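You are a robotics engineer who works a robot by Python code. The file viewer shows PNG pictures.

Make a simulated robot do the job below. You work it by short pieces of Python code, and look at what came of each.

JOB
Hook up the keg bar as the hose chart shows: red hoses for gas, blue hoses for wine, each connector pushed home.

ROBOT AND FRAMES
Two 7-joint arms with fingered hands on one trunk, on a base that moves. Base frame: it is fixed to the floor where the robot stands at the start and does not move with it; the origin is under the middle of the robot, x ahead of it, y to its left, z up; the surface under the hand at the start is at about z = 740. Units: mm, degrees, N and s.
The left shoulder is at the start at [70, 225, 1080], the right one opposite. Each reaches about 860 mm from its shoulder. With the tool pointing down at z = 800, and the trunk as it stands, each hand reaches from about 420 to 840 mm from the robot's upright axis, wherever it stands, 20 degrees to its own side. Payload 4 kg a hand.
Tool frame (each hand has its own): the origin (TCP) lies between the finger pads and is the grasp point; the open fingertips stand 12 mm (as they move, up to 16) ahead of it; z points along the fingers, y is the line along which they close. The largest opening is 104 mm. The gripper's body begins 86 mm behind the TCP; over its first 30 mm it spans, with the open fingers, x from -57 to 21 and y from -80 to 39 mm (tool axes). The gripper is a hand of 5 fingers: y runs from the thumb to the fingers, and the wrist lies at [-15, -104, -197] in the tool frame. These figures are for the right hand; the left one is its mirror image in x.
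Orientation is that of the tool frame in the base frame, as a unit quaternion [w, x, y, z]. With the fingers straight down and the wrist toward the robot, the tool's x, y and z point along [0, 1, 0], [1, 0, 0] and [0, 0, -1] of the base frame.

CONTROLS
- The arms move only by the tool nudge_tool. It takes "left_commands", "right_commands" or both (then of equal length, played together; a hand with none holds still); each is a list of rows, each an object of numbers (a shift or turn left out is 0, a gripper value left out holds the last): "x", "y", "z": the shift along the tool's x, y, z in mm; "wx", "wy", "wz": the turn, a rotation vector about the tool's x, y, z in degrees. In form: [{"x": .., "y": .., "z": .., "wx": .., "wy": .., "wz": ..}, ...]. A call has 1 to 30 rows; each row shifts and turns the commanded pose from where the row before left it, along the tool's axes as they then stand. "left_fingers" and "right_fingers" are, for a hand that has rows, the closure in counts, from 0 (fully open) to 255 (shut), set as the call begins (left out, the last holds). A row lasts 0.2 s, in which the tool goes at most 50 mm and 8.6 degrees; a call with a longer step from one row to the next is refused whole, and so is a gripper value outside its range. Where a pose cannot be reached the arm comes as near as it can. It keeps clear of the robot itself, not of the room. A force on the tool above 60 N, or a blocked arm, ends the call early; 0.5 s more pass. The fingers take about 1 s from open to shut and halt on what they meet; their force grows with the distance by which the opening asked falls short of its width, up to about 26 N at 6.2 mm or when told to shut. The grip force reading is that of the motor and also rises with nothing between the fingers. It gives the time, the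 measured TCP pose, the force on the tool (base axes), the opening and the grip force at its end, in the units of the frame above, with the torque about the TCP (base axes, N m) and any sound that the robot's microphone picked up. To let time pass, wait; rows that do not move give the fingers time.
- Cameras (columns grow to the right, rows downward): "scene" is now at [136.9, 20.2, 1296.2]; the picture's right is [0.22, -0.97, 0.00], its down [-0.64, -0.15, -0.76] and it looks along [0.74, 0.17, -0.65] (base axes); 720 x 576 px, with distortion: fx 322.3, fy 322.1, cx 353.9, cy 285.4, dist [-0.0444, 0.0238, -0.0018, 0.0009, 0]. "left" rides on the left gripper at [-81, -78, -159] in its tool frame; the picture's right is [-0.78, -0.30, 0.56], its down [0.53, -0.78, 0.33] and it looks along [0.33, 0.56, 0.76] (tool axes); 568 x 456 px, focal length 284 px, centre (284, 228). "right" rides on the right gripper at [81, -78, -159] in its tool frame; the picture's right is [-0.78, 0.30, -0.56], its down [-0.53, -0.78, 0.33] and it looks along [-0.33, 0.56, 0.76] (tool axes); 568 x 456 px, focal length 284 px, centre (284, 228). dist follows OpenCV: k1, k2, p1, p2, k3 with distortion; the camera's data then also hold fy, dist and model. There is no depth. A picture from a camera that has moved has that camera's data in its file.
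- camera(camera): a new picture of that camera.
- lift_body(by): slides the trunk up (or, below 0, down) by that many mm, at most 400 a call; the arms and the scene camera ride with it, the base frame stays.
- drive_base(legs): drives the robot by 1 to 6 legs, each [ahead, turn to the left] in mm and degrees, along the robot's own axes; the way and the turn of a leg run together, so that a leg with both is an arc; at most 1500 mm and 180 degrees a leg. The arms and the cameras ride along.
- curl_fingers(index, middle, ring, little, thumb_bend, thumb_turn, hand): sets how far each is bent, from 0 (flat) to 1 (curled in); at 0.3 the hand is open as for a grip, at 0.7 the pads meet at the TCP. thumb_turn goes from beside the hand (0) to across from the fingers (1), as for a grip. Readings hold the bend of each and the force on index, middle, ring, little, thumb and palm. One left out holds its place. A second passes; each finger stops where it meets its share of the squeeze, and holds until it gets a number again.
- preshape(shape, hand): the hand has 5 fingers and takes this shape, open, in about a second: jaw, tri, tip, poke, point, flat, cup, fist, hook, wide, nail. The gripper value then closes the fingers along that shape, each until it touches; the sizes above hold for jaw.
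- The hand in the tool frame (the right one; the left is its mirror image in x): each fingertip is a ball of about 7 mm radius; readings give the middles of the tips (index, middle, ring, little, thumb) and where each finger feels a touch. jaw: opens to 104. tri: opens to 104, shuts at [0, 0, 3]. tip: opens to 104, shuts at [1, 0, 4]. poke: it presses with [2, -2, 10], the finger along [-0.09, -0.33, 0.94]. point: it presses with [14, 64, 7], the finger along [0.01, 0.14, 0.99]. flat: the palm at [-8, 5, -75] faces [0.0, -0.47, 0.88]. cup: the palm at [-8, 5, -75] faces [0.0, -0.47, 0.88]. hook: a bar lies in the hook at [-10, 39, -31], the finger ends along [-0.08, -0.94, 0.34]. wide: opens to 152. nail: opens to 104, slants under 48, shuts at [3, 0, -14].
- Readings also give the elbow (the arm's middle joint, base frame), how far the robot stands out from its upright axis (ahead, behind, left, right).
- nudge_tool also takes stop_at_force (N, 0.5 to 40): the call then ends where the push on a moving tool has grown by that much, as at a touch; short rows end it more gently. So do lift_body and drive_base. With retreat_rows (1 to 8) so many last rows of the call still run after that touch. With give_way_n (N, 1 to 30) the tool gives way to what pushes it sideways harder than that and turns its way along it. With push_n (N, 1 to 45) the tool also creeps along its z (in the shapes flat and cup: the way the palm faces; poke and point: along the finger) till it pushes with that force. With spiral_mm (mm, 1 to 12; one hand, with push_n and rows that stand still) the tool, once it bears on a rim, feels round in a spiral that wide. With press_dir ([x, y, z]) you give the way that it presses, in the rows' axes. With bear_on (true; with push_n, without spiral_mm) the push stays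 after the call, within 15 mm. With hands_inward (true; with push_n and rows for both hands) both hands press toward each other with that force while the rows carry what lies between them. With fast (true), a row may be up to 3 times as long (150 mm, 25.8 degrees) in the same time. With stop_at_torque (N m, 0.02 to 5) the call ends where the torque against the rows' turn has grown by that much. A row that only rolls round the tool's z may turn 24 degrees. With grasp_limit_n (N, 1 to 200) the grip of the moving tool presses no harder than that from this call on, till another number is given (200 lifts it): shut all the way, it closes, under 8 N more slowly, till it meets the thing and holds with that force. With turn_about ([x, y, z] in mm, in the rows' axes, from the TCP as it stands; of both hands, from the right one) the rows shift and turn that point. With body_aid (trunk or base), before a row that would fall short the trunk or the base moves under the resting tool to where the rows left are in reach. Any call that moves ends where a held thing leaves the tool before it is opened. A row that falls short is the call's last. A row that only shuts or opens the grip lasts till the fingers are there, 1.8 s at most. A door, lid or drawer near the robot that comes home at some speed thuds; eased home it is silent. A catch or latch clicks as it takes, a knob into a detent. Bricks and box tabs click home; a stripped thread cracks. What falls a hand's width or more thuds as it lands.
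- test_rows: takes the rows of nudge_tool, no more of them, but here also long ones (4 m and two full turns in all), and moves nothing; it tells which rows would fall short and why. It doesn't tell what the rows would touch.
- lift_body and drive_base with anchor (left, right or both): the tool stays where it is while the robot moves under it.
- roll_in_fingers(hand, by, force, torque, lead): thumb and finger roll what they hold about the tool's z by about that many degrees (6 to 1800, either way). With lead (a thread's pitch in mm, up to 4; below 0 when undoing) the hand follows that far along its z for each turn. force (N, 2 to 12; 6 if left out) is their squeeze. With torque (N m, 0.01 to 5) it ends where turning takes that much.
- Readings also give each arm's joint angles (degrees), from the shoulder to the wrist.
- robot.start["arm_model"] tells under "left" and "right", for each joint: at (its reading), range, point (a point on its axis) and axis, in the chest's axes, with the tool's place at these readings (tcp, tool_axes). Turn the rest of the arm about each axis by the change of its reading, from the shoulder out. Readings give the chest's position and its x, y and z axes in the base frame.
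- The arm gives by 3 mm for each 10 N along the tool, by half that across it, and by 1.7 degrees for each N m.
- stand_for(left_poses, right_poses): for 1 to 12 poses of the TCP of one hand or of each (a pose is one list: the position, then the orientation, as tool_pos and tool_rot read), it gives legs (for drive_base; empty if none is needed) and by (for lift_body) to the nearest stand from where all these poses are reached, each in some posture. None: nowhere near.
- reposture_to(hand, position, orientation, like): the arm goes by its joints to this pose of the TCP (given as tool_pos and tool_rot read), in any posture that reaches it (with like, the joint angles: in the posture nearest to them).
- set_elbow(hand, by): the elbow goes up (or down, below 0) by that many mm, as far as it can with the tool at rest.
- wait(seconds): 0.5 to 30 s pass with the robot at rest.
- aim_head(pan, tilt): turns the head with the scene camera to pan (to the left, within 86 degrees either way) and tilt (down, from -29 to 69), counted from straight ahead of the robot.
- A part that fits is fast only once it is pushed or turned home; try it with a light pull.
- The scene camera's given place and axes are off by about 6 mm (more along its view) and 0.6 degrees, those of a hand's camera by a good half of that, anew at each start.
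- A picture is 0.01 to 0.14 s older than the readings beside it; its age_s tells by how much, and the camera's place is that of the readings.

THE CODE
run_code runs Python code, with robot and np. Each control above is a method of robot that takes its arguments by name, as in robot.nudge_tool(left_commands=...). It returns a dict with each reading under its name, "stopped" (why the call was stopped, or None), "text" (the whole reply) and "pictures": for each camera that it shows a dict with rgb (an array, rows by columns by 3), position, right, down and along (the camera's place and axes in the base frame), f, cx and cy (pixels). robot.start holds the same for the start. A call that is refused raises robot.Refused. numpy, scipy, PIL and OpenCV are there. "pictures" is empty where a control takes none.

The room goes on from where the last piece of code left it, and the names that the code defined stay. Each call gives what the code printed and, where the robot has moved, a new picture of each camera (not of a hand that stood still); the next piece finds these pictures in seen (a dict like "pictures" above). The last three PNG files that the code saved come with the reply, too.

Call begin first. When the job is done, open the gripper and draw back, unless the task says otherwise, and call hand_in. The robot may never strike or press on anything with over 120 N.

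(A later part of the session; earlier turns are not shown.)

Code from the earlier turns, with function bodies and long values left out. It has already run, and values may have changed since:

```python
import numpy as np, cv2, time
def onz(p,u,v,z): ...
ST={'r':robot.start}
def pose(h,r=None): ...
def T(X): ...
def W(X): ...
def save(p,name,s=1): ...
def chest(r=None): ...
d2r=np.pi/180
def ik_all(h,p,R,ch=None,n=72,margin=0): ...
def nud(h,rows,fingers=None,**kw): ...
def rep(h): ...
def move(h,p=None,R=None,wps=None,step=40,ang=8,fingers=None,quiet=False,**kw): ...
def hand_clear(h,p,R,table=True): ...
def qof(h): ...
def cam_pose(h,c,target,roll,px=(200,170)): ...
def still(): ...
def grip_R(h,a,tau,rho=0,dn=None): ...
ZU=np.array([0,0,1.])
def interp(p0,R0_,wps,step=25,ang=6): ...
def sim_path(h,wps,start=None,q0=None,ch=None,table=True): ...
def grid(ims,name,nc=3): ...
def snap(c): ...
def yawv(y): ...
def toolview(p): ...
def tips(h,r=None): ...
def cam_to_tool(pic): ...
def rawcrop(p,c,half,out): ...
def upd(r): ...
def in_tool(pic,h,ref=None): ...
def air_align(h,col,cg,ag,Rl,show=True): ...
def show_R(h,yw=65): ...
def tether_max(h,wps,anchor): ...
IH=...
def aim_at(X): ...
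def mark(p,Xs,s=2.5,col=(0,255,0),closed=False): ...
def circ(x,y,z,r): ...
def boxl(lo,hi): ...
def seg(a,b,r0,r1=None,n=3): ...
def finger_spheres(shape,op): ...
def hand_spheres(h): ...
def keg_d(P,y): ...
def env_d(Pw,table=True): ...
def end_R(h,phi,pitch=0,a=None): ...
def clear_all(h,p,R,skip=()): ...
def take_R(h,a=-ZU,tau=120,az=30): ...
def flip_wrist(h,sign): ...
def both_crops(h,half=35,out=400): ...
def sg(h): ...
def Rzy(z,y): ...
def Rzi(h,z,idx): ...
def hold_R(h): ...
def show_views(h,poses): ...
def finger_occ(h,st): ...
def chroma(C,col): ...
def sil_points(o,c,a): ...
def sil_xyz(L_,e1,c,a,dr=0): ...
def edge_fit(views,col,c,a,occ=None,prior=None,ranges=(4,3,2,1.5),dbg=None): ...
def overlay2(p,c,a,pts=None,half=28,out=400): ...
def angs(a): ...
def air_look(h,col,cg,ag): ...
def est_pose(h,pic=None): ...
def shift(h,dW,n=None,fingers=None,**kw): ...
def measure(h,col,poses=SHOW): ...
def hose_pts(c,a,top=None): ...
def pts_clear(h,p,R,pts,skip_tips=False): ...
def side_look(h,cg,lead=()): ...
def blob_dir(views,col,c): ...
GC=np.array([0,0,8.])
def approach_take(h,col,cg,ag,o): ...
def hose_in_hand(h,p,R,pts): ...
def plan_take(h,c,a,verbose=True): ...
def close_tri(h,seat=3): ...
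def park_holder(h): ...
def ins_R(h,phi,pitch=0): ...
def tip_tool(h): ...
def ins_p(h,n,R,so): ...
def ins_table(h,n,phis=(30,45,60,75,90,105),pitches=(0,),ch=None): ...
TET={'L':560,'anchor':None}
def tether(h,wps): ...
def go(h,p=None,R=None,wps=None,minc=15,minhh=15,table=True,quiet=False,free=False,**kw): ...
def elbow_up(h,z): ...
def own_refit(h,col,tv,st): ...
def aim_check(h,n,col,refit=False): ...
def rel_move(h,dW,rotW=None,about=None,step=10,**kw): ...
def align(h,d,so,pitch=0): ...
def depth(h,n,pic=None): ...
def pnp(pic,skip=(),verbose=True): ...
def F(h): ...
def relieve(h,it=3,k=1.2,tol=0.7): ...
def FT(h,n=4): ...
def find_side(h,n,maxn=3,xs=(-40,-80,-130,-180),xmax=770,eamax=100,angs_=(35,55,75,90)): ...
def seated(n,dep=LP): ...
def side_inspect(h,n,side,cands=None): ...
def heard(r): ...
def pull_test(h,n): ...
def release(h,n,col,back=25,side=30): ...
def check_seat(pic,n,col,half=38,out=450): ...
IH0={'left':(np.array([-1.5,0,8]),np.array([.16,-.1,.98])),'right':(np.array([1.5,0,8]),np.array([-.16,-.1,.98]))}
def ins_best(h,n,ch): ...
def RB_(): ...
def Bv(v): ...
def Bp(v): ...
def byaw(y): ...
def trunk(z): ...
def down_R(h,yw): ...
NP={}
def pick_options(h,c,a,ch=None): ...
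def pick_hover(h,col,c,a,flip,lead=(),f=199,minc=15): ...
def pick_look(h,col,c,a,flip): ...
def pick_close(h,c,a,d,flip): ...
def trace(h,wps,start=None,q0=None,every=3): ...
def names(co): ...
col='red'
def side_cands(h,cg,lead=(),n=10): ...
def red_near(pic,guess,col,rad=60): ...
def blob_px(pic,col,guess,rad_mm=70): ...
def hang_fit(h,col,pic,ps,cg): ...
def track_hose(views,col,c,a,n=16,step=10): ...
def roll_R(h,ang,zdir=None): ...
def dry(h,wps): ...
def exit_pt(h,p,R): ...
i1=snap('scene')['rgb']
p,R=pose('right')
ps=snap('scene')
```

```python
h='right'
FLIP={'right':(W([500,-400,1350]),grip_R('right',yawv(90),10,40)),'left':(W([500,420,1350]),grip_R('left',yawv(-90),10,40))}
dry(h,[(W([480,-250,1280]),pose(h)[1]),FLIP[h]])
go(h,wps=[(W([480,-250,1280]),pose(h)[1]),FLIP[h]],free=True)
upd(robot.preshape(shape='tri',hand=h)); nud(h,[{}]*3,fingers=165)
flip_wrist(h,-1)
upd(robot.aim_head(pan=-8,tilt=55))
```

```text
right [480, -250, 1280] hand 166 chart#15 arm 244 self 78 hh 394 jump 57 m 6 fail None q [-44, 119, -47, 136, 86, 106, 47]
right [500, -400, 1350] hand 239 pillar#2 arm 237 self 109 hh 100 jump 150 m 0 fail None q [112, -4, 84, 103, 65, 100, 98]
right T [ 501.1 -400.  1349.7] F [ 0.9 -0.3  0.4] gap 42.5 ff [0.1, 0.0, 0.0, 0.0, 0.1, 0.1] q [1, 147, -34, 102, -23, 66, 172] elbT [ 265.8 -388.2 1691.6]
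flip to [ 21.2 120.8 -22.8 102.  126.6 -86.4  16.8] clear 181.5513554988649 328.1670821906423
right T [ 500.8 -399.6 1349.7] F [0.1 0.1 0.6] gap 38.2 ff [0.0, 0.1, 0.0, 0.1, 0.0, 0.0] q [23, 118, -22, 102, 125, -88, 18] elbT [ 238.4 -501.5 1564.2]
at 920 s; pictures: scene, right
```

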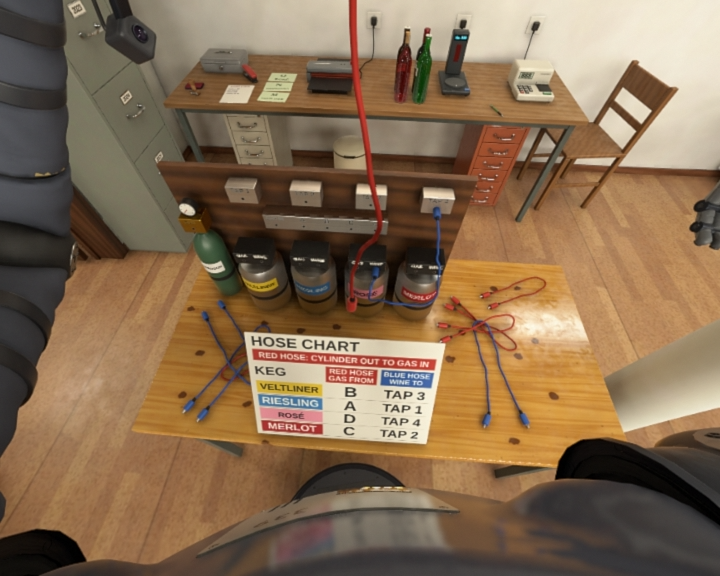

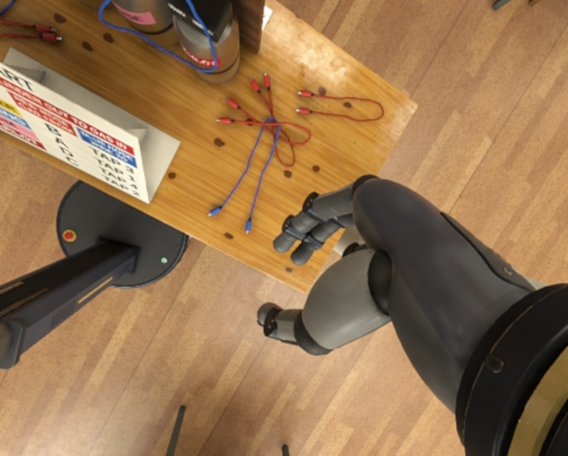

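```python
def side_look(h,cg,lead=(),jmax=45):
    line=np.array([cg+[0,0,z] for z in range(-30,500,10)]); best=[]
    for az in(60,80,100,120):
      for el in(0,15):
        d=yawv(-az*sg(h))*np.cos(el*d2r)+ZU*np.sin(el*d2r)
        for roll in range(0,360,15):
            p,R=cam_pose(h,cg+d*240,cg,roll,(200,190))
            if pts_clear(h,p,R,line)<35 or hand_clear(h,p,R)[0]<40: continue
            Q,E,wc=ik_all(h,p,R,margin=10,n=36); Q=Q[Q[:,5]<-15]
            if len(Q)==0: continue
            best.append((np.abs(Q-qof(h)).max(1).min()+el,p,R))
    best.sort(key=lambda t:t[0])
    for jm in(20,jmax):
      for ld in([list(lead)] if lead else [[],None]):
        for sc,p,R in best[:8]:
            l_=[(W([620,-290*sg(h),1300]),R)] if ld is None else ld
            wps=l_+[(p,R)]; s=sim_path(h,wps)
            if s['fail'] is None and s['jump']<jm and s['m']>4 and s['hand'][0]>30 and s['hh']>30 and s['self']>20 and min(pts_clear(h,p_,R_,line) for p_,R_ in interp(*pose(h),wps))>15:
                try: go(h,wps=wps,ang=8,quiet=True,free=True); still(); return snap(h)
                except RuntimeError as e: print(e)
    raise RuntimeError('no side look')
ps=snap('scene'); cg=onz(ps,352,305,1172); print(T(cg))
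pic=side_look(h,cg); ps=snap('scene'); rep(h)
cg,ag,ims=hang_fit(h,col,pic,ps,cg); tr=track_hose([pic,ps],col,cg,ag); print(np.round(T(tr-cg)).astype(int).tolist())
grid(ims+[mark(pic,[tr],0.9)],'a.png')
oo=plan_take(h,cg,ag)
```

```text
[ 492.    35.1 1172. ]
right T [ 425.   -35.8 1164.6] F [-0.3 -0.7 -0.7] gap 38.2 ff [0.0, 0.0, 0.0, 0.0, 0.1, 0.0] q [-3, 64, -41, 116, 154, -43, 42] elbT [ 282.3 -487.7 1266.2]
hand px [200.6 183.6] scene [([351.0, 306.0], 266), ([352.0, 293.0], 178)] guess px [351.9 303.2]
tri [ 495.8   37.1 1168.8] [1.9 1.9]
[ 497.5   36.  1169.6] [ 0.   0.1 -1. ] {'n': [34, 33], 'rms': 0.16, 'sd': [0.1, 0.1, 0.1, 0.9, 0.5]}
[[0, -3, 22], [-1, -3, 32], [-2, -1, 42], [-3, 0, 51], [-5, 1, 61], [-6, 1, 71], [-7, 0, 81], [-7, -1, 91], [-9, -3, 101], [-11, -5, 110], [-14, -7, 120], [-16, -8, 129], [-18, -10, 139], [-21, -11, 149], [-24, -13, 158], [-28, -15, 167], [-32, -18, 176]]
take lean 25 idx [-1.0, 0.2, 0.0] hose clear 2 vis 26 [49, 46, -56, 114, 98, -63, -8]
take lean 25 idx [-0.9, 0.4, 0.0] hose clear 2 vis 26 [53, 53, -64, 121, 89, -49, 11]
take lean 25 idx [-1.0, -0.1, -0.0] hose clear 1 vis 23 [43, 33, -42, 106, 96, -84, -21]
at 924 s; pictures: scene, right, a.png
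```

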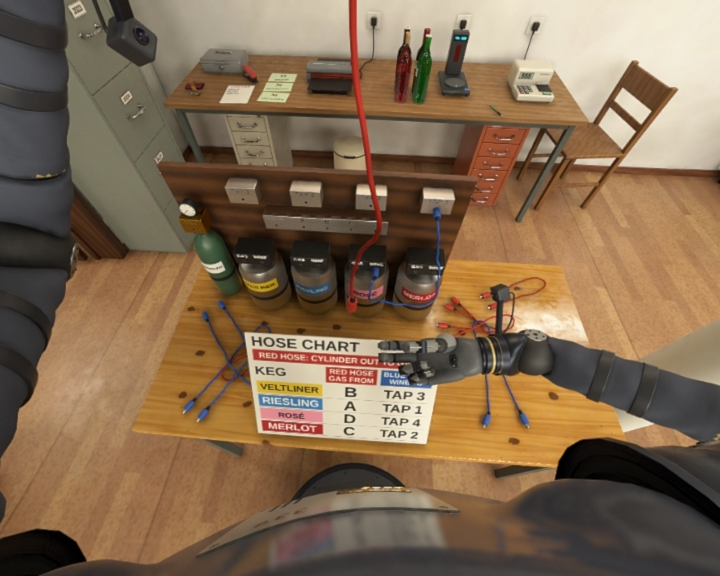

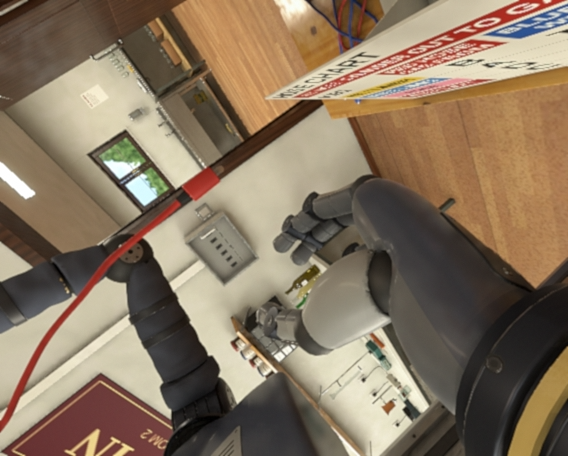

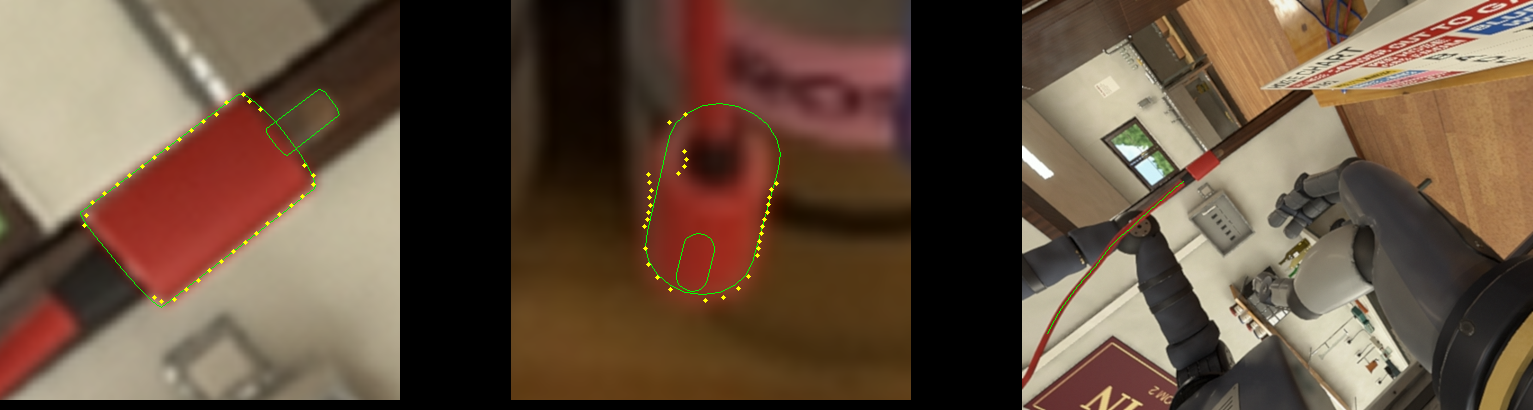

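```python
o=oo[0]
c2,a2,d,ims=approach_take(h,col,cg,ag,o); print(T(d)); rep(h)
if np.linalg.norm(d)<18:
    shift(h,d,n=3); c3,a3,d,ims2=air_look(h,col,c2,a2); print(T(d)); ims+=ims2
grid(ims,'a.png',4)
```

```text
approach clear 11
conn [ 495.2   38.8 1170.6] in tool [18.6  2.9  9.3] ax -25.6 ay 2.4 {'n': [37, 32], 'rms': 0.27, 'sd': [0.1, 0.2, 0.3, 0.6, 0.4]} gap 38.2
[-16.7   4.8   7.4]
right T [ 512.8   31.  1170.4] F [ 0.1 -0.   0.1] gap 38.2 ff [0.0, 0.1, 0.0, 0.1, 0.0, 0.0] q [41, 40, -44, 111, 94, -71, -11] elbT [ 438.1 -365.4 1236.7]
at 930 s; pictures: scene, right, a.png
```

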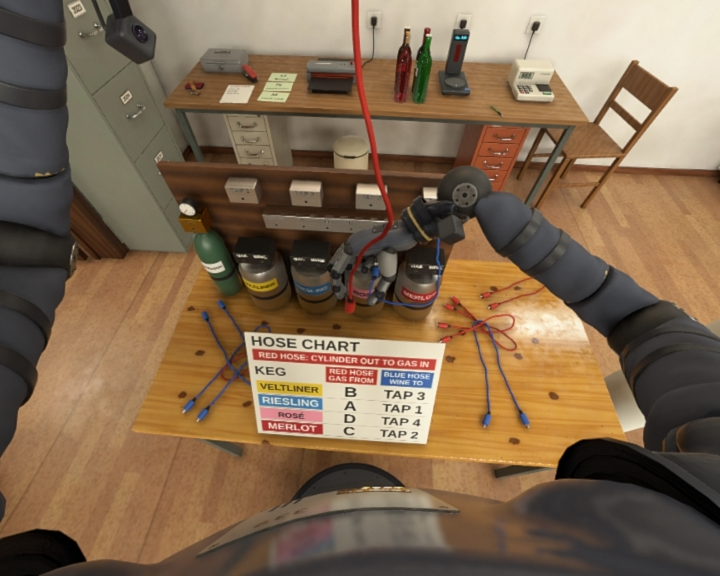

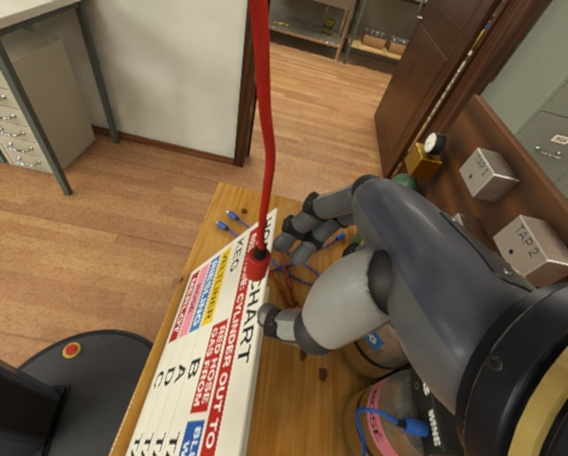

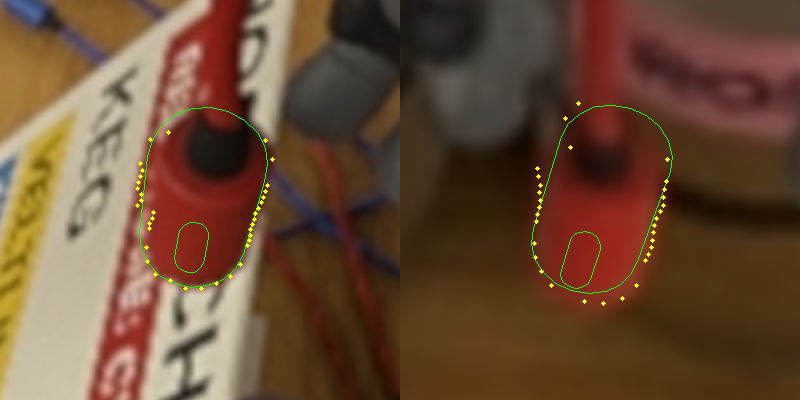

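```python
upd(robot.wait(seconds=2)); c2,a2,d,ims=air_look(h,col,c2,a2)
shift(h,d*0.85,n=4); upd(robot.wait(seconds=1)); c3,a3,d,ims2=air_look(h,col,c2,a2); print(T(d)); grid(ims+ims2,'a.png',4)
```

```text
conn [ 495.3   38.6 1170.7] in tool [18.6  2.8  9.1] ax -25.3 ay 3.2 {'n': [37, 32], 'rms': 0.29, 'sd': [0.1, 0.2, 0.3, 0.7, 0.4]} gap 38.2
conn [ 495.3   38.8 1169.5] in tool [0.7 1.3 8.6] ax -25.3 ay -1.2 {'n': [36, 33], 'rms': 0.27, 'sd': [0.1, 0.1, 0.3, 0.7, 0.4]} gap 38.2
[-0.6  1.4 -0.1]
at 935 s; pictures: scene, right, a.png
```

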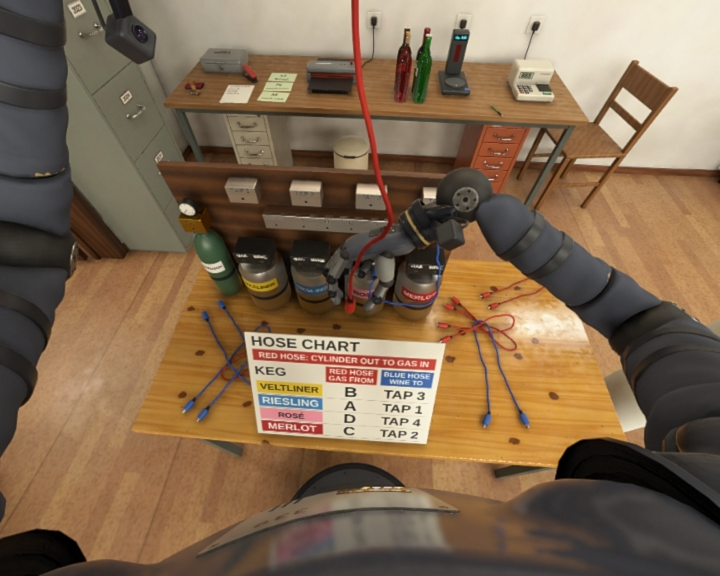

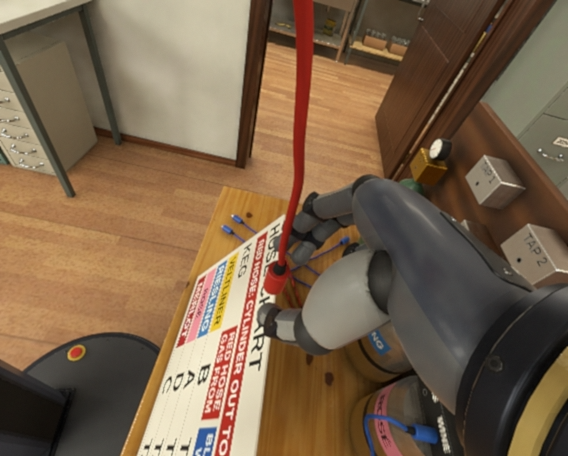

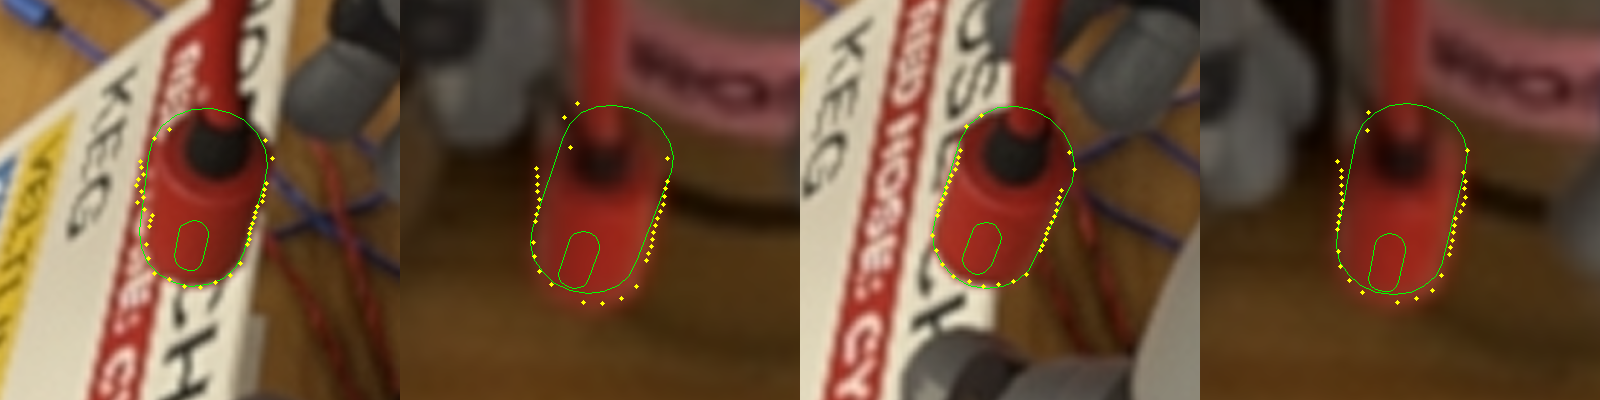

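```python
shift(h,d*0.6,n=1); close_tri(h); TET['L']=430; TET['anchor']=None
grid(both_crops(h),'a.png'); rep('left'); rep('right')
```

```text
closed gap 4.2 [4.3, 0.1, 0.1, 0.1, 4.3, 0.0] [[8.9, 13.7, 3.6], [-8.9, 4.6, 3.5], [-0.3, -12.3, 3.9]]
left T [ 490.8   21.5 1606.6] F [-0.2 -0.1 -0.5] gap 5.8 ff [3.1, 4.2, 0.0, 0.0, 6.0, 0.0] q [76, 16, -30, 100, 132, -68, -115] elbT [ 412.9  381.8 1360. ]
right T [ 498.4   35.9 1176.6] F [ 0.3 -0.9  0.7] gap 4.2 ff [4.3, 0.1, 0.1, 0.1, 4.3, 0.0] q [41, 41, -45, 114, 93, -71, -7] elbT [ 438.1 -364.6 1234.5]
at 945 s; pictures: scene, right, a.png
```

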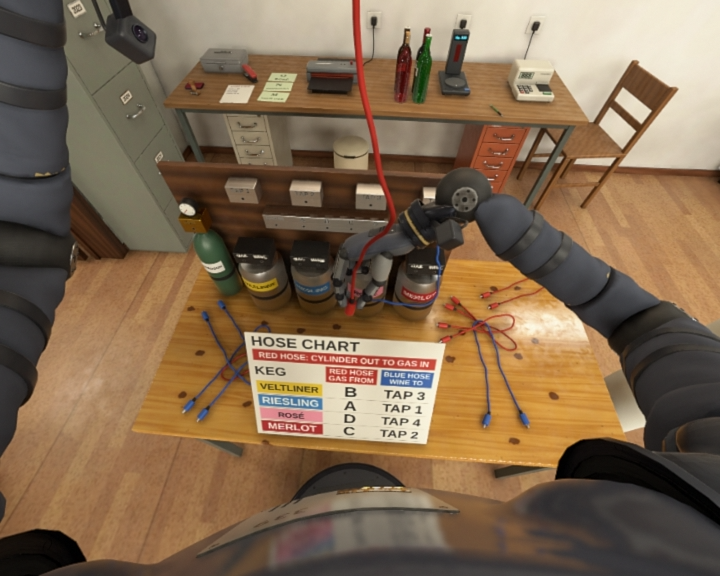

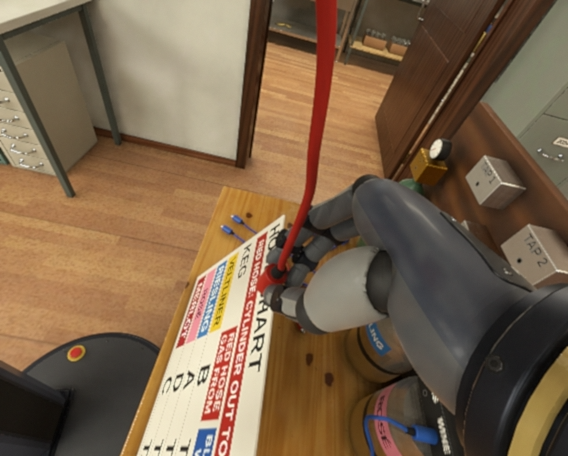

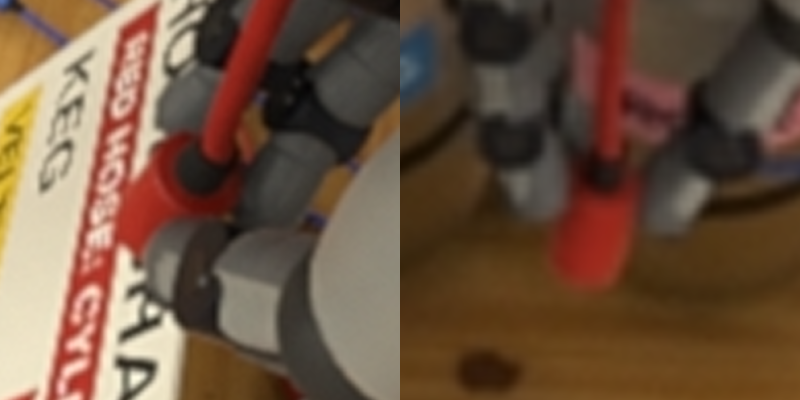

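```python
nud(h,[{}]*5,fingers=165); TET['L']=0; upd(robot.wait(seconds=1.5))
c3,a3,d,ims2=air_look(h,col,c3,a3); print(T(d))
print('left',tips('left')[[0,1,4]].tolist(),ST['r']['left_finger_gap'],ST['r']['left_finger forces'])
pl=snap('left'); ims2.append(rawcrop(toolview(pl),GC,35,400))
grid(ims2,'a.png',4)
```

```text
conn [ 494.2   42.4 1167.3] in tool [ 0.4  2.5 12.1] ax -8.1 ay -0.8 {'n': [9, 26], 'rms': 0.29, 'sd': [0.2, 0.2, 0.5, 1.1, 1.9]} gap 35.5
[-1.6  3.3 -3.2]
left [[-10.7, 9.8, 4.1], [10.0, 9.5, 3.0], [0.5, -12.1, 3.0]] 7.7 [3.1, 3.4, 0.0, 0.1, 6.3, 0.0]
at 949 s; pictures: scene, right, a.png
```

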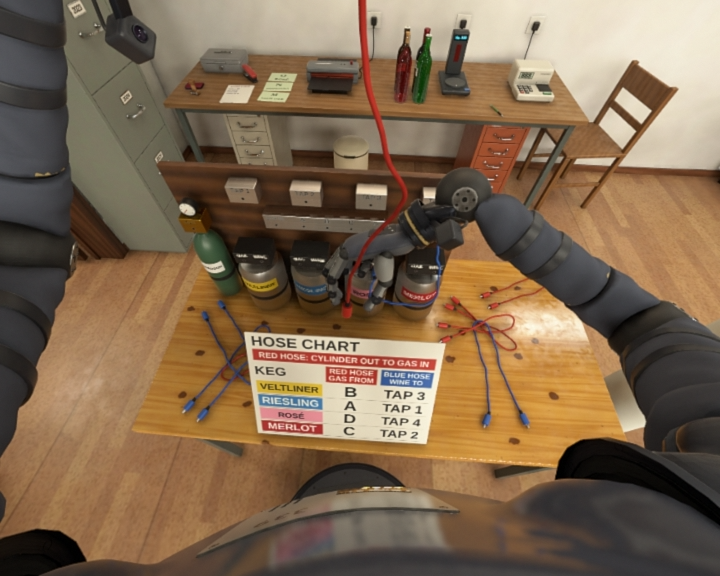

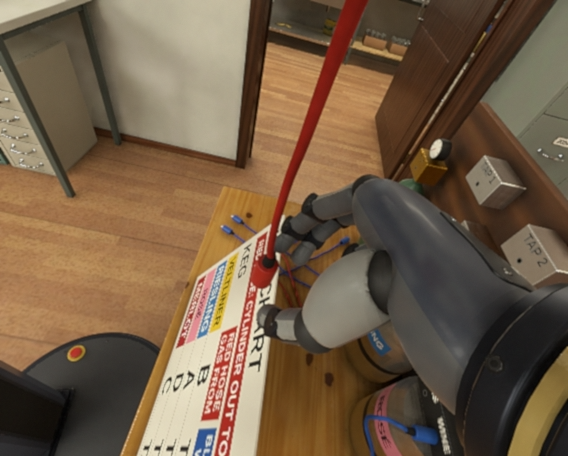

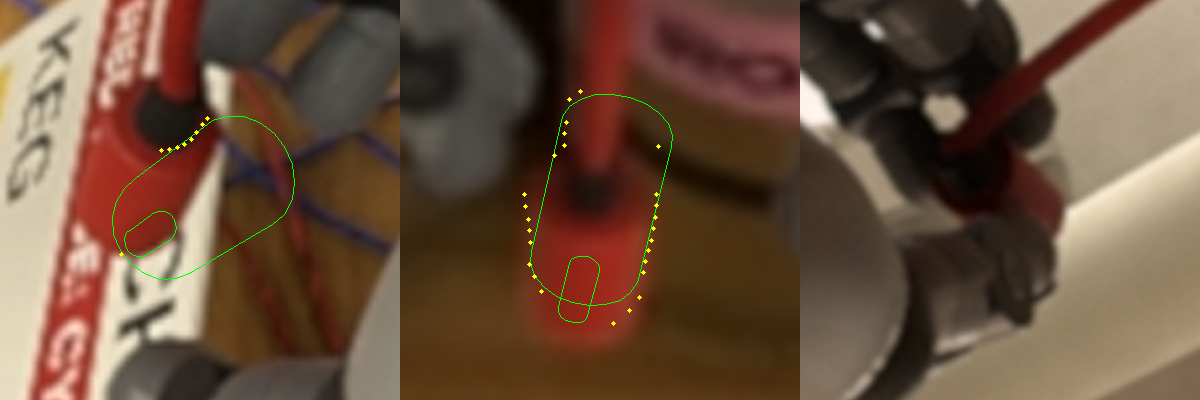

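```python
def air_look(h,col,cg,ag,wide=False,wz=1.5):
    still();pic=snap(h);ps=snap('scene');a0=ag.copy();z0=cg[2];dbg={}
    pc_,Rc=cam_to_tool(pic);oc=finger_occ(h,pic['st']);oc=(pc_+oc[0]@Rc.T,oc[1])
    cg,ag,inf=edge_fit([pic,ps],col,cg,ag,occ=oc,prior=lambda c,a:np.r_[(a-a0)*20,(c[2]-z0)*wz],dbg=dbg)
    ct=Rc.T@(cg-pc_); att=Rc.T@ag; tg=GC+np.array([att[0],att[1],0])/att[2]*(GC[2]-3.5)
    print('conn',T(cg),'in tool',ct,angs(att),inf,'gap',ST['r'][h+'_finger_gap'])
    return cg,ag,cg-(pc_+Rc@tg),[overlay2(v,cg,ag,dbg.get(i)) for i,v in enumerate([pic,ps])]
upd(robot.wait(seconds=2)); pic=snap(h); ps=snap('scene')
c3=onz(pic,263,271,1169.5); print(T(c3),T(onz(ps,347,311,1169.5)))
c3,a3,d,ims2=air_look(h,col,c3,ag); print(T(d)); grid(ims2,'a.png',4)
```

```text
[ 485.2   44.4 1169.5] [ 481.7   42.4 1169.5]
conn [ 485.2   44.6 1172.4] in tool [10.9  3.9 11.6] ax -22.2 ay -4.4 {'n': [36, 33], 'rms': 0.19, 'sd': [0.1, 0.1, 0.4, 0.9, 0.5]} gap 35.5
[-12.2   6.    2.8]
at 952 s; pictures: scene, a.png
```

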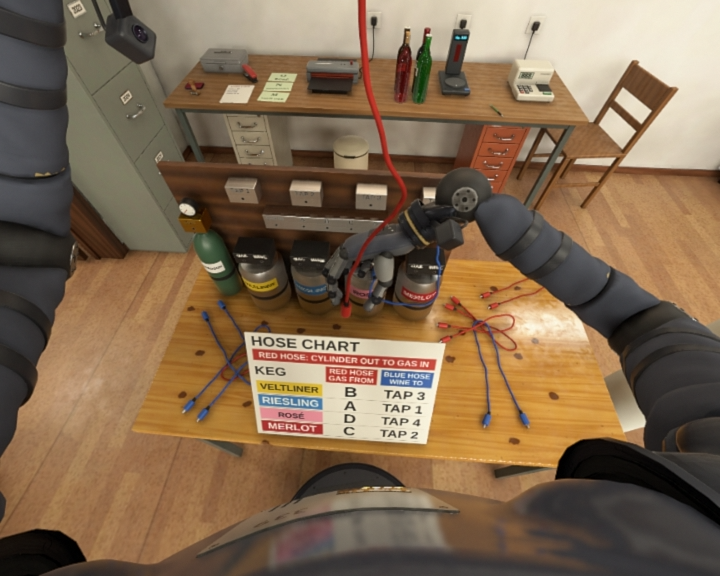

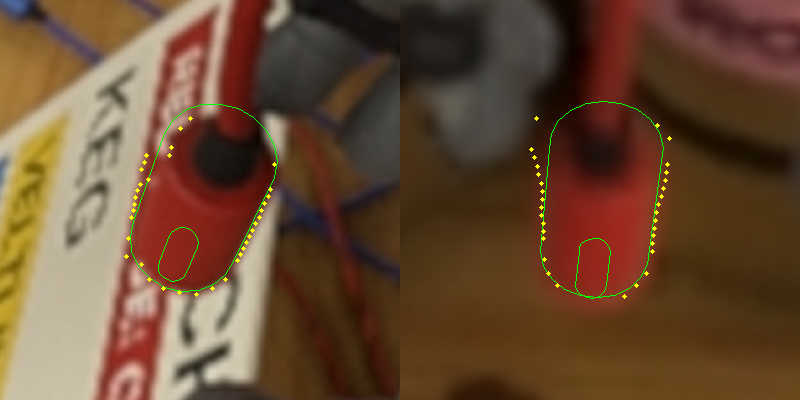

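```python
shift(h,d-ZU*1.2,n=4); upd(robot.wait(seconds=1)); c3[2]=1171; c3,a3,d,ims2=air_look(h,col,c3,a3); print(T(d)); grid(ims2,'a.png',4)
```

```text
conn [ 485.5   43.9 1173. ] in tool [-2.3  0.1  6.7] ax -23.1 ay -2.8 {'n': [34, 29], 'rms': 0.19, 'sd': [0.1, 0.1, 0.3, 0.6, 0.4]} gap 35.5
[0.9 0.1 1. ]
at 955 s; pictures: scene, right, a.png
```

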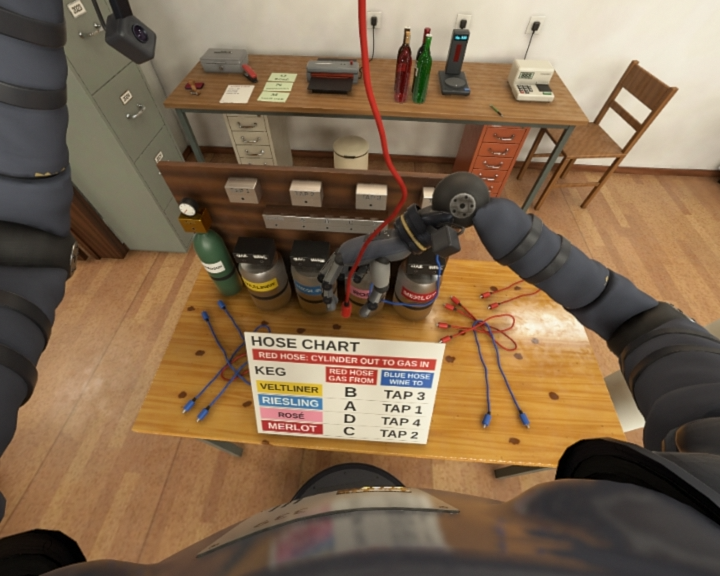

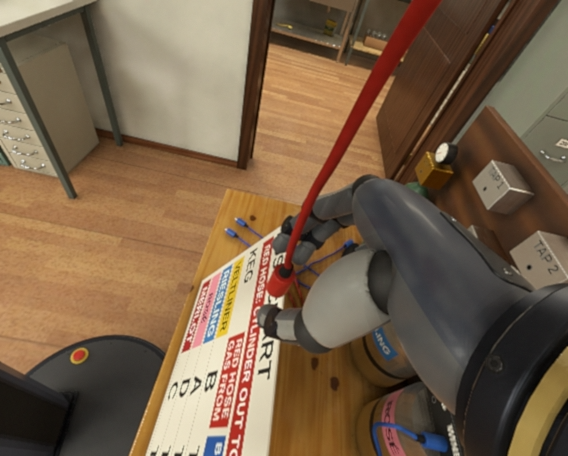

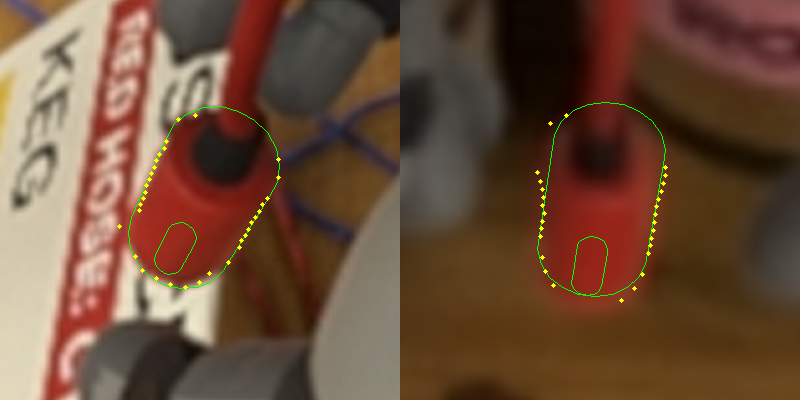

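```python
close_tri(h); TET['L']=430; TET['anchor']=None
grid(both_crops(h),'a.png'); rep('left'); rep('right')
```

```text
closed gap 4.9 [3.2, 5.2, 0.0, 0.0, 7.3, 0.1] [[9.5, 9.0, 4.3], [-8.6, 11.2, 4.3], [0.2, -10.8, 2.6]]
left T [ 490.8   21.5 1606.6] F [0.5 0.  0.3] gap 6.7 ff [4.0, 4.1, 0.1, 0.1, 5.8, 0.1] q [76, 16, -30, 100, 132, -68, -115] elbT [ 412.9  381.8 1360. ]
right T [ 486.8   41.7 1179.4] F [ 0.2  1.  -0.3] gap 4.9 ff [3.2, 5.2, 0.0, 0.0, 7.3, 0.1] q [41, 40, -45, 116, 92, -70, -5] elbT [ 436.4 -367.6 1232.1]
at 964 s; pictures: scene, right, a.png
```

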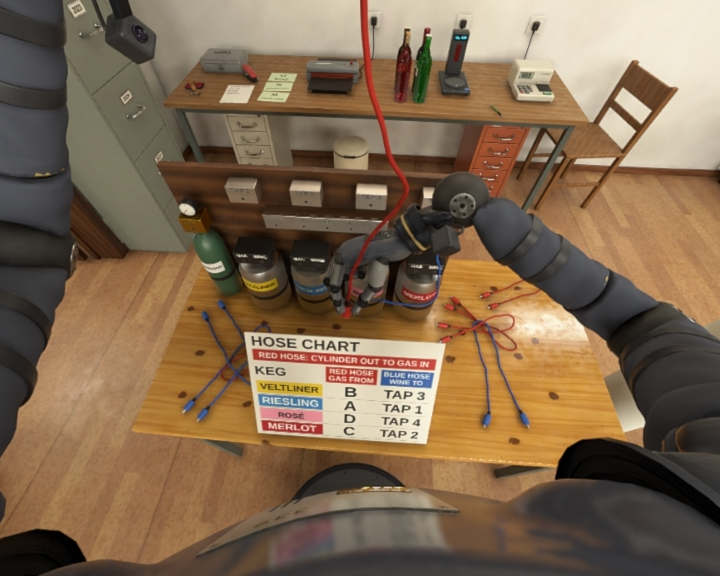

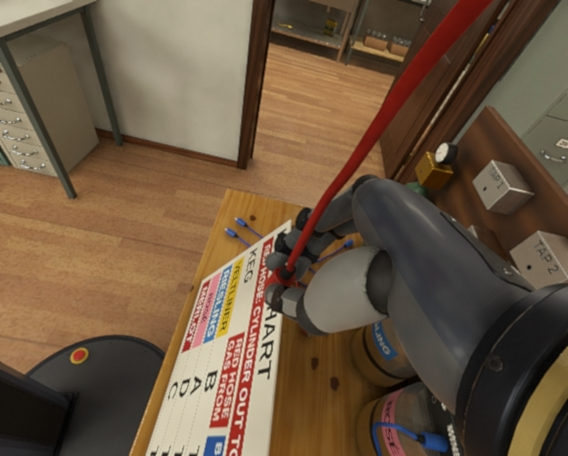

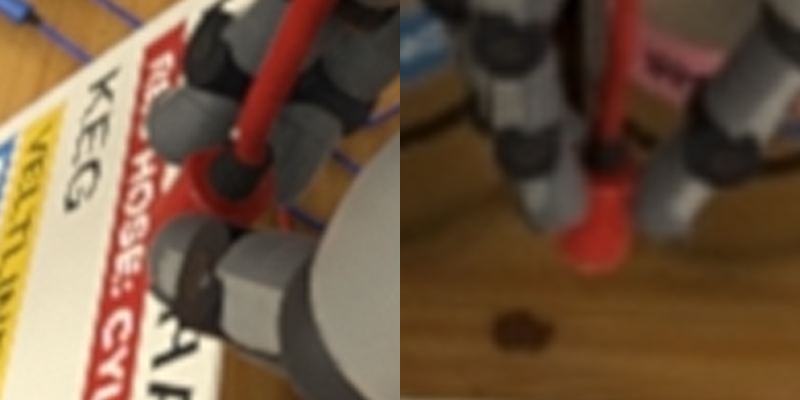

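```python
def park_R(h): s=-sg(h); return Rzi(h,W([1,-.6*s,0]),W([0,.3*s,-1]))
def park(h,y=170,z=1460):
    go(h,W([540,-sg(h)*y,z]),park_R(h),step=25,ang=7,quiet=True)
go('left',W([490,30,1540]),step=25,quiet=True); go('left',W([530,150,1430]),park_R('left'),step=25,ang=7,quiet=True)
go('right',W([480,-40,1330]),Rzi('right',W([-.3,1,-.7]),W([-1,0,0])),step=25,ang=7,quiet=True)
park('left')
IH['right']=IH0['right']; IH['left']=IH0['left']
ims=measure('right',col); grid(ims,'a.png')
```

```text
right t 979.6 [-1.1  0.3  8.7] ax -11.8 ay -6.2 {'n': [16, 14, 2], 'rms': 0.17, 'sd': [0.1, 0.1, 0.1, 0.9, 0.6]} gap 7.1 [3.0, 5.2, 0.0, 0.0, 6.1, 0.0] [[10.0, 8.9, 4.2], [-9.0, 11.3, 3.1], [1.1, -12.2, 2.7]]
at 980 s; pictures: scene, right, left, a.png
```

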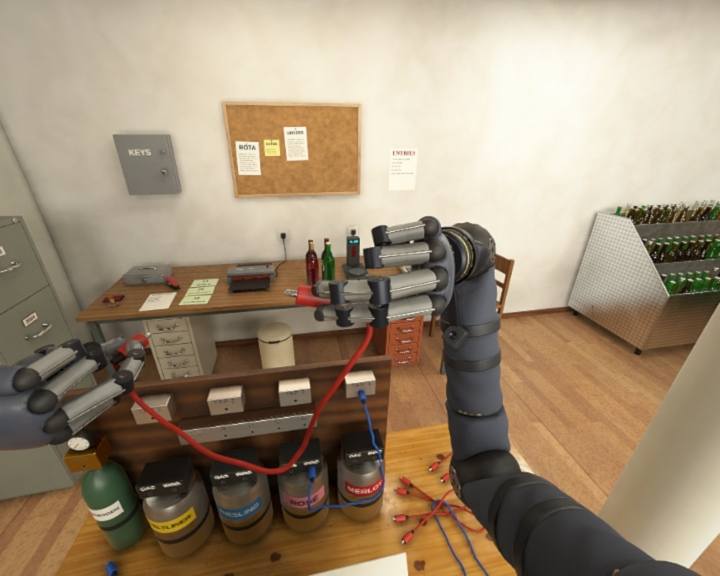

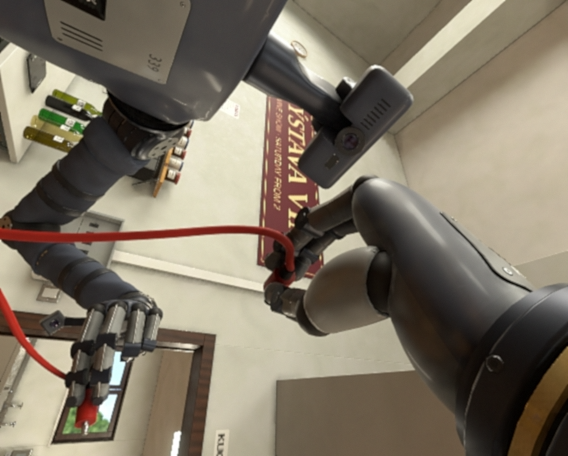

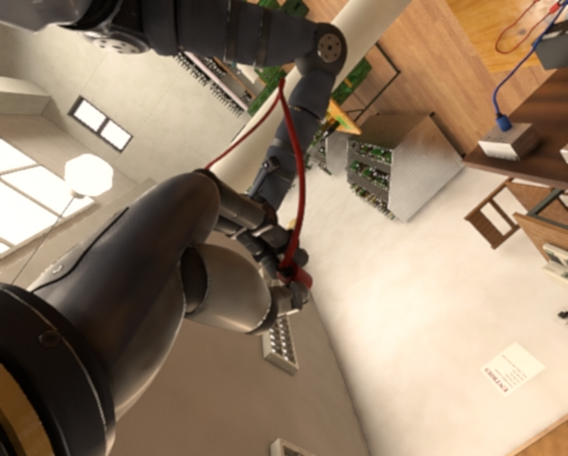

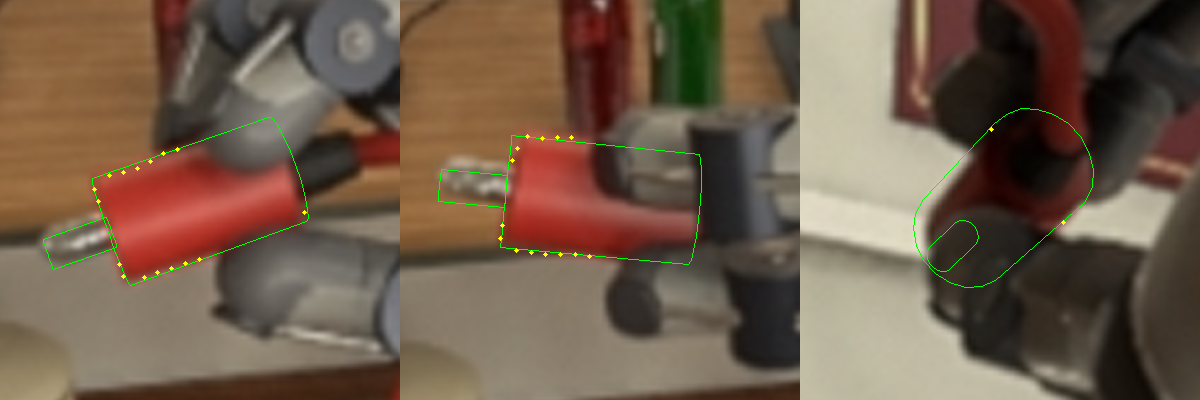

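```python
park('right'); ims=measure('left',col); grid(ims,'a.png')
```

```text
Traceback (most recent call last):
  File "code142", line 1, in <module>
    park('right'); ims=measure('left',col); grid(ims,'a.png')
    ~~~~^^^^^^^^^
  File "code141", line 3, in park
    go(h,W([540,-sg(h)*y,z]),park_R(h),step=25,ang=7,quiet=True)
    ~~^^^^^^^^^^^^^^^^^^^^^^^^^^^^^^^^^^^^^^^^^^^^^^^^^^^^^^^^^^
  File "code80", line 16, in go
    raise RuntimeError('path refused: '+fmt(s)+' tether %.0f/%.0f | '%(td,tl)+t[:300])
RuntimeError: path refused: hand 355 plugs#0 arm 188 self 126 hh 184 jump 4 m 6 fail None q [27, 35, 40, 138, 105, -92, -103] tether 398/325 | every row is in reach
right fingertips at the last pose, as now bent (base frame): [[560.0, -66.0, 1447.0], [555.0, -62.0, 1465.0], [510.0, -115.0, 1484.0], [505.0, -117.0, 1496.0], [570.0, -79.0, 1462.0]]
at 980 s; pictures: scene
```

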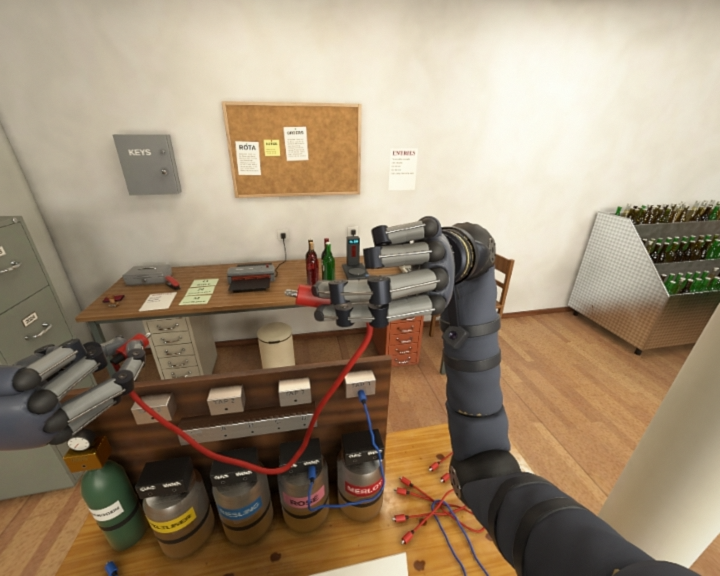

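```python
park('right',80); park('left',90,1480); park('right',165); ims=measure('left',col); grid(ims,'a.png')
```

```text
Traceback (most recent call last):
  File "code143", line 1, in <module>
    park('right',80); park('left',90,1480); park('right',165); ims=measure('left',col); grid(ims,'a.png')
    ~~~~^^^^^^^^^^^^
  File "code141", line 3, in park
    go(h,W([540,-sg(h)*y,z]),park_R(h),step=25,ang=7,quiet=True)
    ~~^^^^^^^^^^^^^^^^^^^^^^^^^^^^^^^^^^^^^^^^^^^^^^^^^^^^^^^^^^
  File "code80", line 16, in go
    raise RuntimeError('path refused: '+fmt(s)+' tether %.0f/%.0f | '%(td,tl)+t[:300])
RuntimeError: path refused: hand 353 plugs#0 arm 185 self 124 hh 177 jump 5 m 2 fail 11 q [38, 26, 20, 142, 93, -92, -92] tether 308/325 | right hand would fall short: row 1 (row 1: joint 4 at its end (1 is at the shoulder); short by 5.0 mm and 3.0 degrees; the last pose is in reach with the trunk moved by -50.0 mm; with body_aid the robot looks for a place from which the rows are in reach)
right fingertips at the last pose, as now ben
at 980 s; pictures: scene
```

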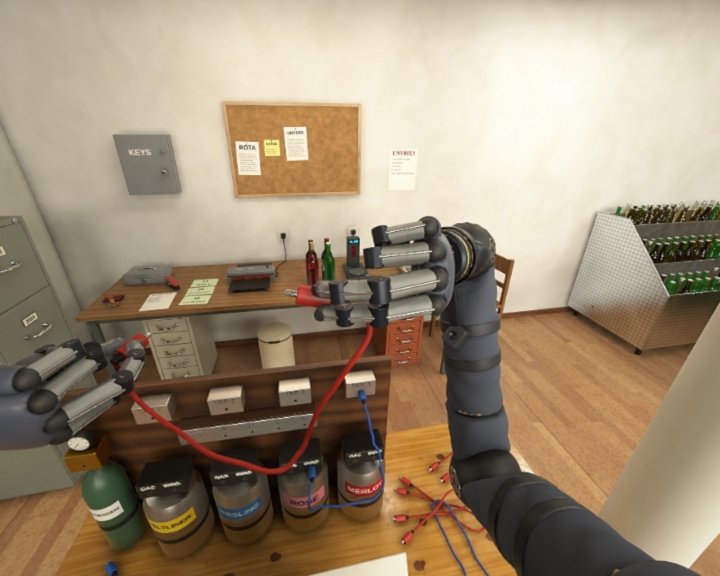

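```python
def park(h,y=170,z=1460,x=None):
    x=x or (590 if h=='right' else 560)
    go(h,W([x,-sg(h)*y,z]),park_R(h),step=25,ang=7,quiet=True)
park('right',80); park('left',90,1480); park('right',155); ims=measure('left',col); grid(ims,'a.png')
```

```text
left t 997.0 [-1.8 -0.2  9.9] ax 7.0 ay -4.5 {'n': [19, 15], 'rms': 0.15, 'sd': [0.1, 0.1, 0.1, 0.8, 1.0]} gap 4.7 [5.6, 4.9, 0.0, 0.0, 8.2, 0.1] [[-10.2, 9.5, 4.4], [9.2, 8.8, 3.8], [0.3, -11.7, 2.3]]
at 997 s; pictures: scene, right, left, a.png
```

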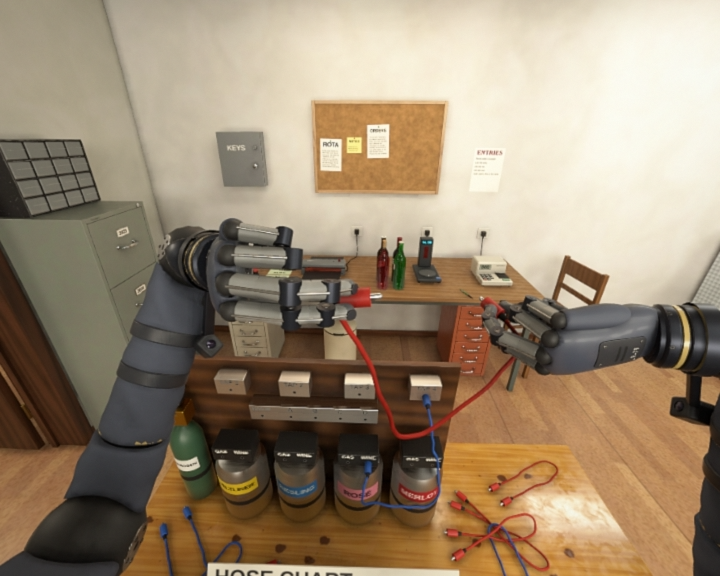

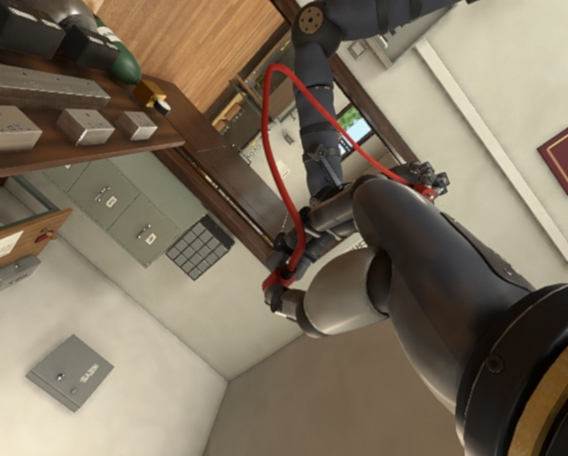

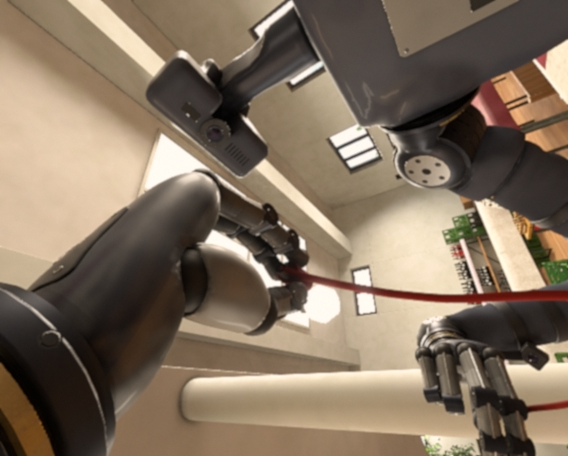

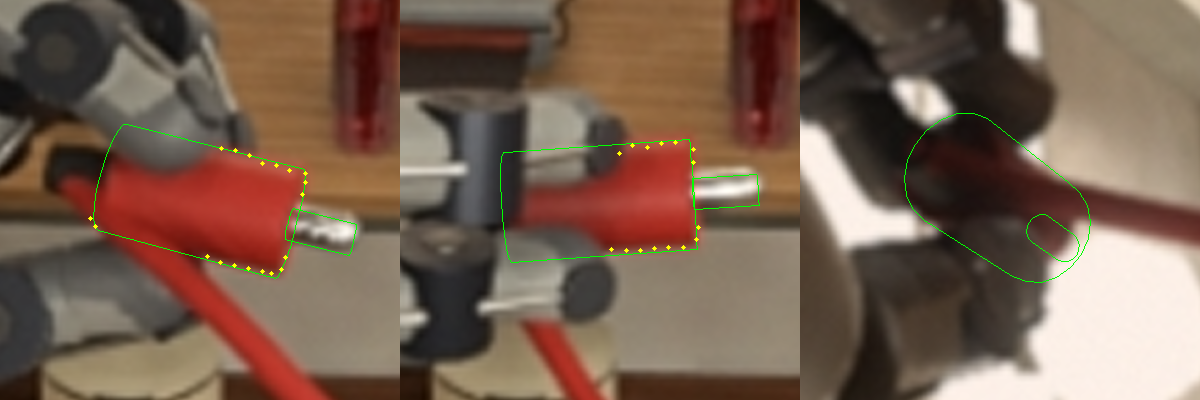

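```python
ch=(np.array([*chest()[0][:2],1330.]),chest()[1])
ins_table('left','Rog',(60,72,82),(2,),ch); ins_table('right','D',(30,45,60,75),(0,),ch)
dry('left',[(W([560,90,1480]),park_R('left')),(W([660,100,1380]),ins_R('left',30))])
dry('right',[(W([660,-150,1380]),ins_R('right',30))])
```

```text
Rog left 60 2 {'heads': 10, 'kegs': 15, 'chart': -7, 'plugs': 8} m 30 arm 37 self 72 [41, 8, -69, 85, 8, -54, -96]
Rog left 72 2 {'heads': 10, 'kegs': 15, 'chart': 13, 'plugs': 9} m 26 arm 39 self 61 [41, 4, -69, 82, 3, -63, -103]
Rog left 82 2 {'heads': 10, 'kegs': 13, 'chart': 10, 'plugs': 9} m 25 arm 37 self 68 [46, 2, -77, 79, 3, -69, -102]
D right 30 0 {'manif': 8, 'heads': 18, 'chart': 31} m 42 arm 66 self 124 [30, 30, -41, 102, 19, -47, -80]
D right 45 0 {'manif': 8, 'heads': 10} m 42 arm 61 self 105 [31, 23, -39, 101, 14, -62, -92]
D right 60 0 {'manif': 8, 'heads': 4, 'plugs': 33} m 41 arm 61 self 104 [37, 21, -45, 98, 8, -73, -96]
D right 75 0 {'manif': 8, 'heads': 0, 'plugs': 25} m 31 arm 63 self 102 [41, 18, -51, 94, 4, -83, -101]
left [560, 90, 1480] hand 352 taps#0 arm 234 self 108 hh 171 jump 7 m 20 fail None q [52, 16, -16, 124, 83, -76, -105]
left [660, 100, 1380] hand 249 taps#30 arm 231 self 116 hh 174 jump 7 m 20 fail None q [53, 15, -37, 119, 42, -78, -91]
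right [660, -150, 1380] hand 248 taps#28 arm 257 self 155 hh 167 jump 7 m 7 fail None q [35, 40, 1, 136, 55, -93, -88]
at 997 s; pictures: none, as the robot has not moved
```

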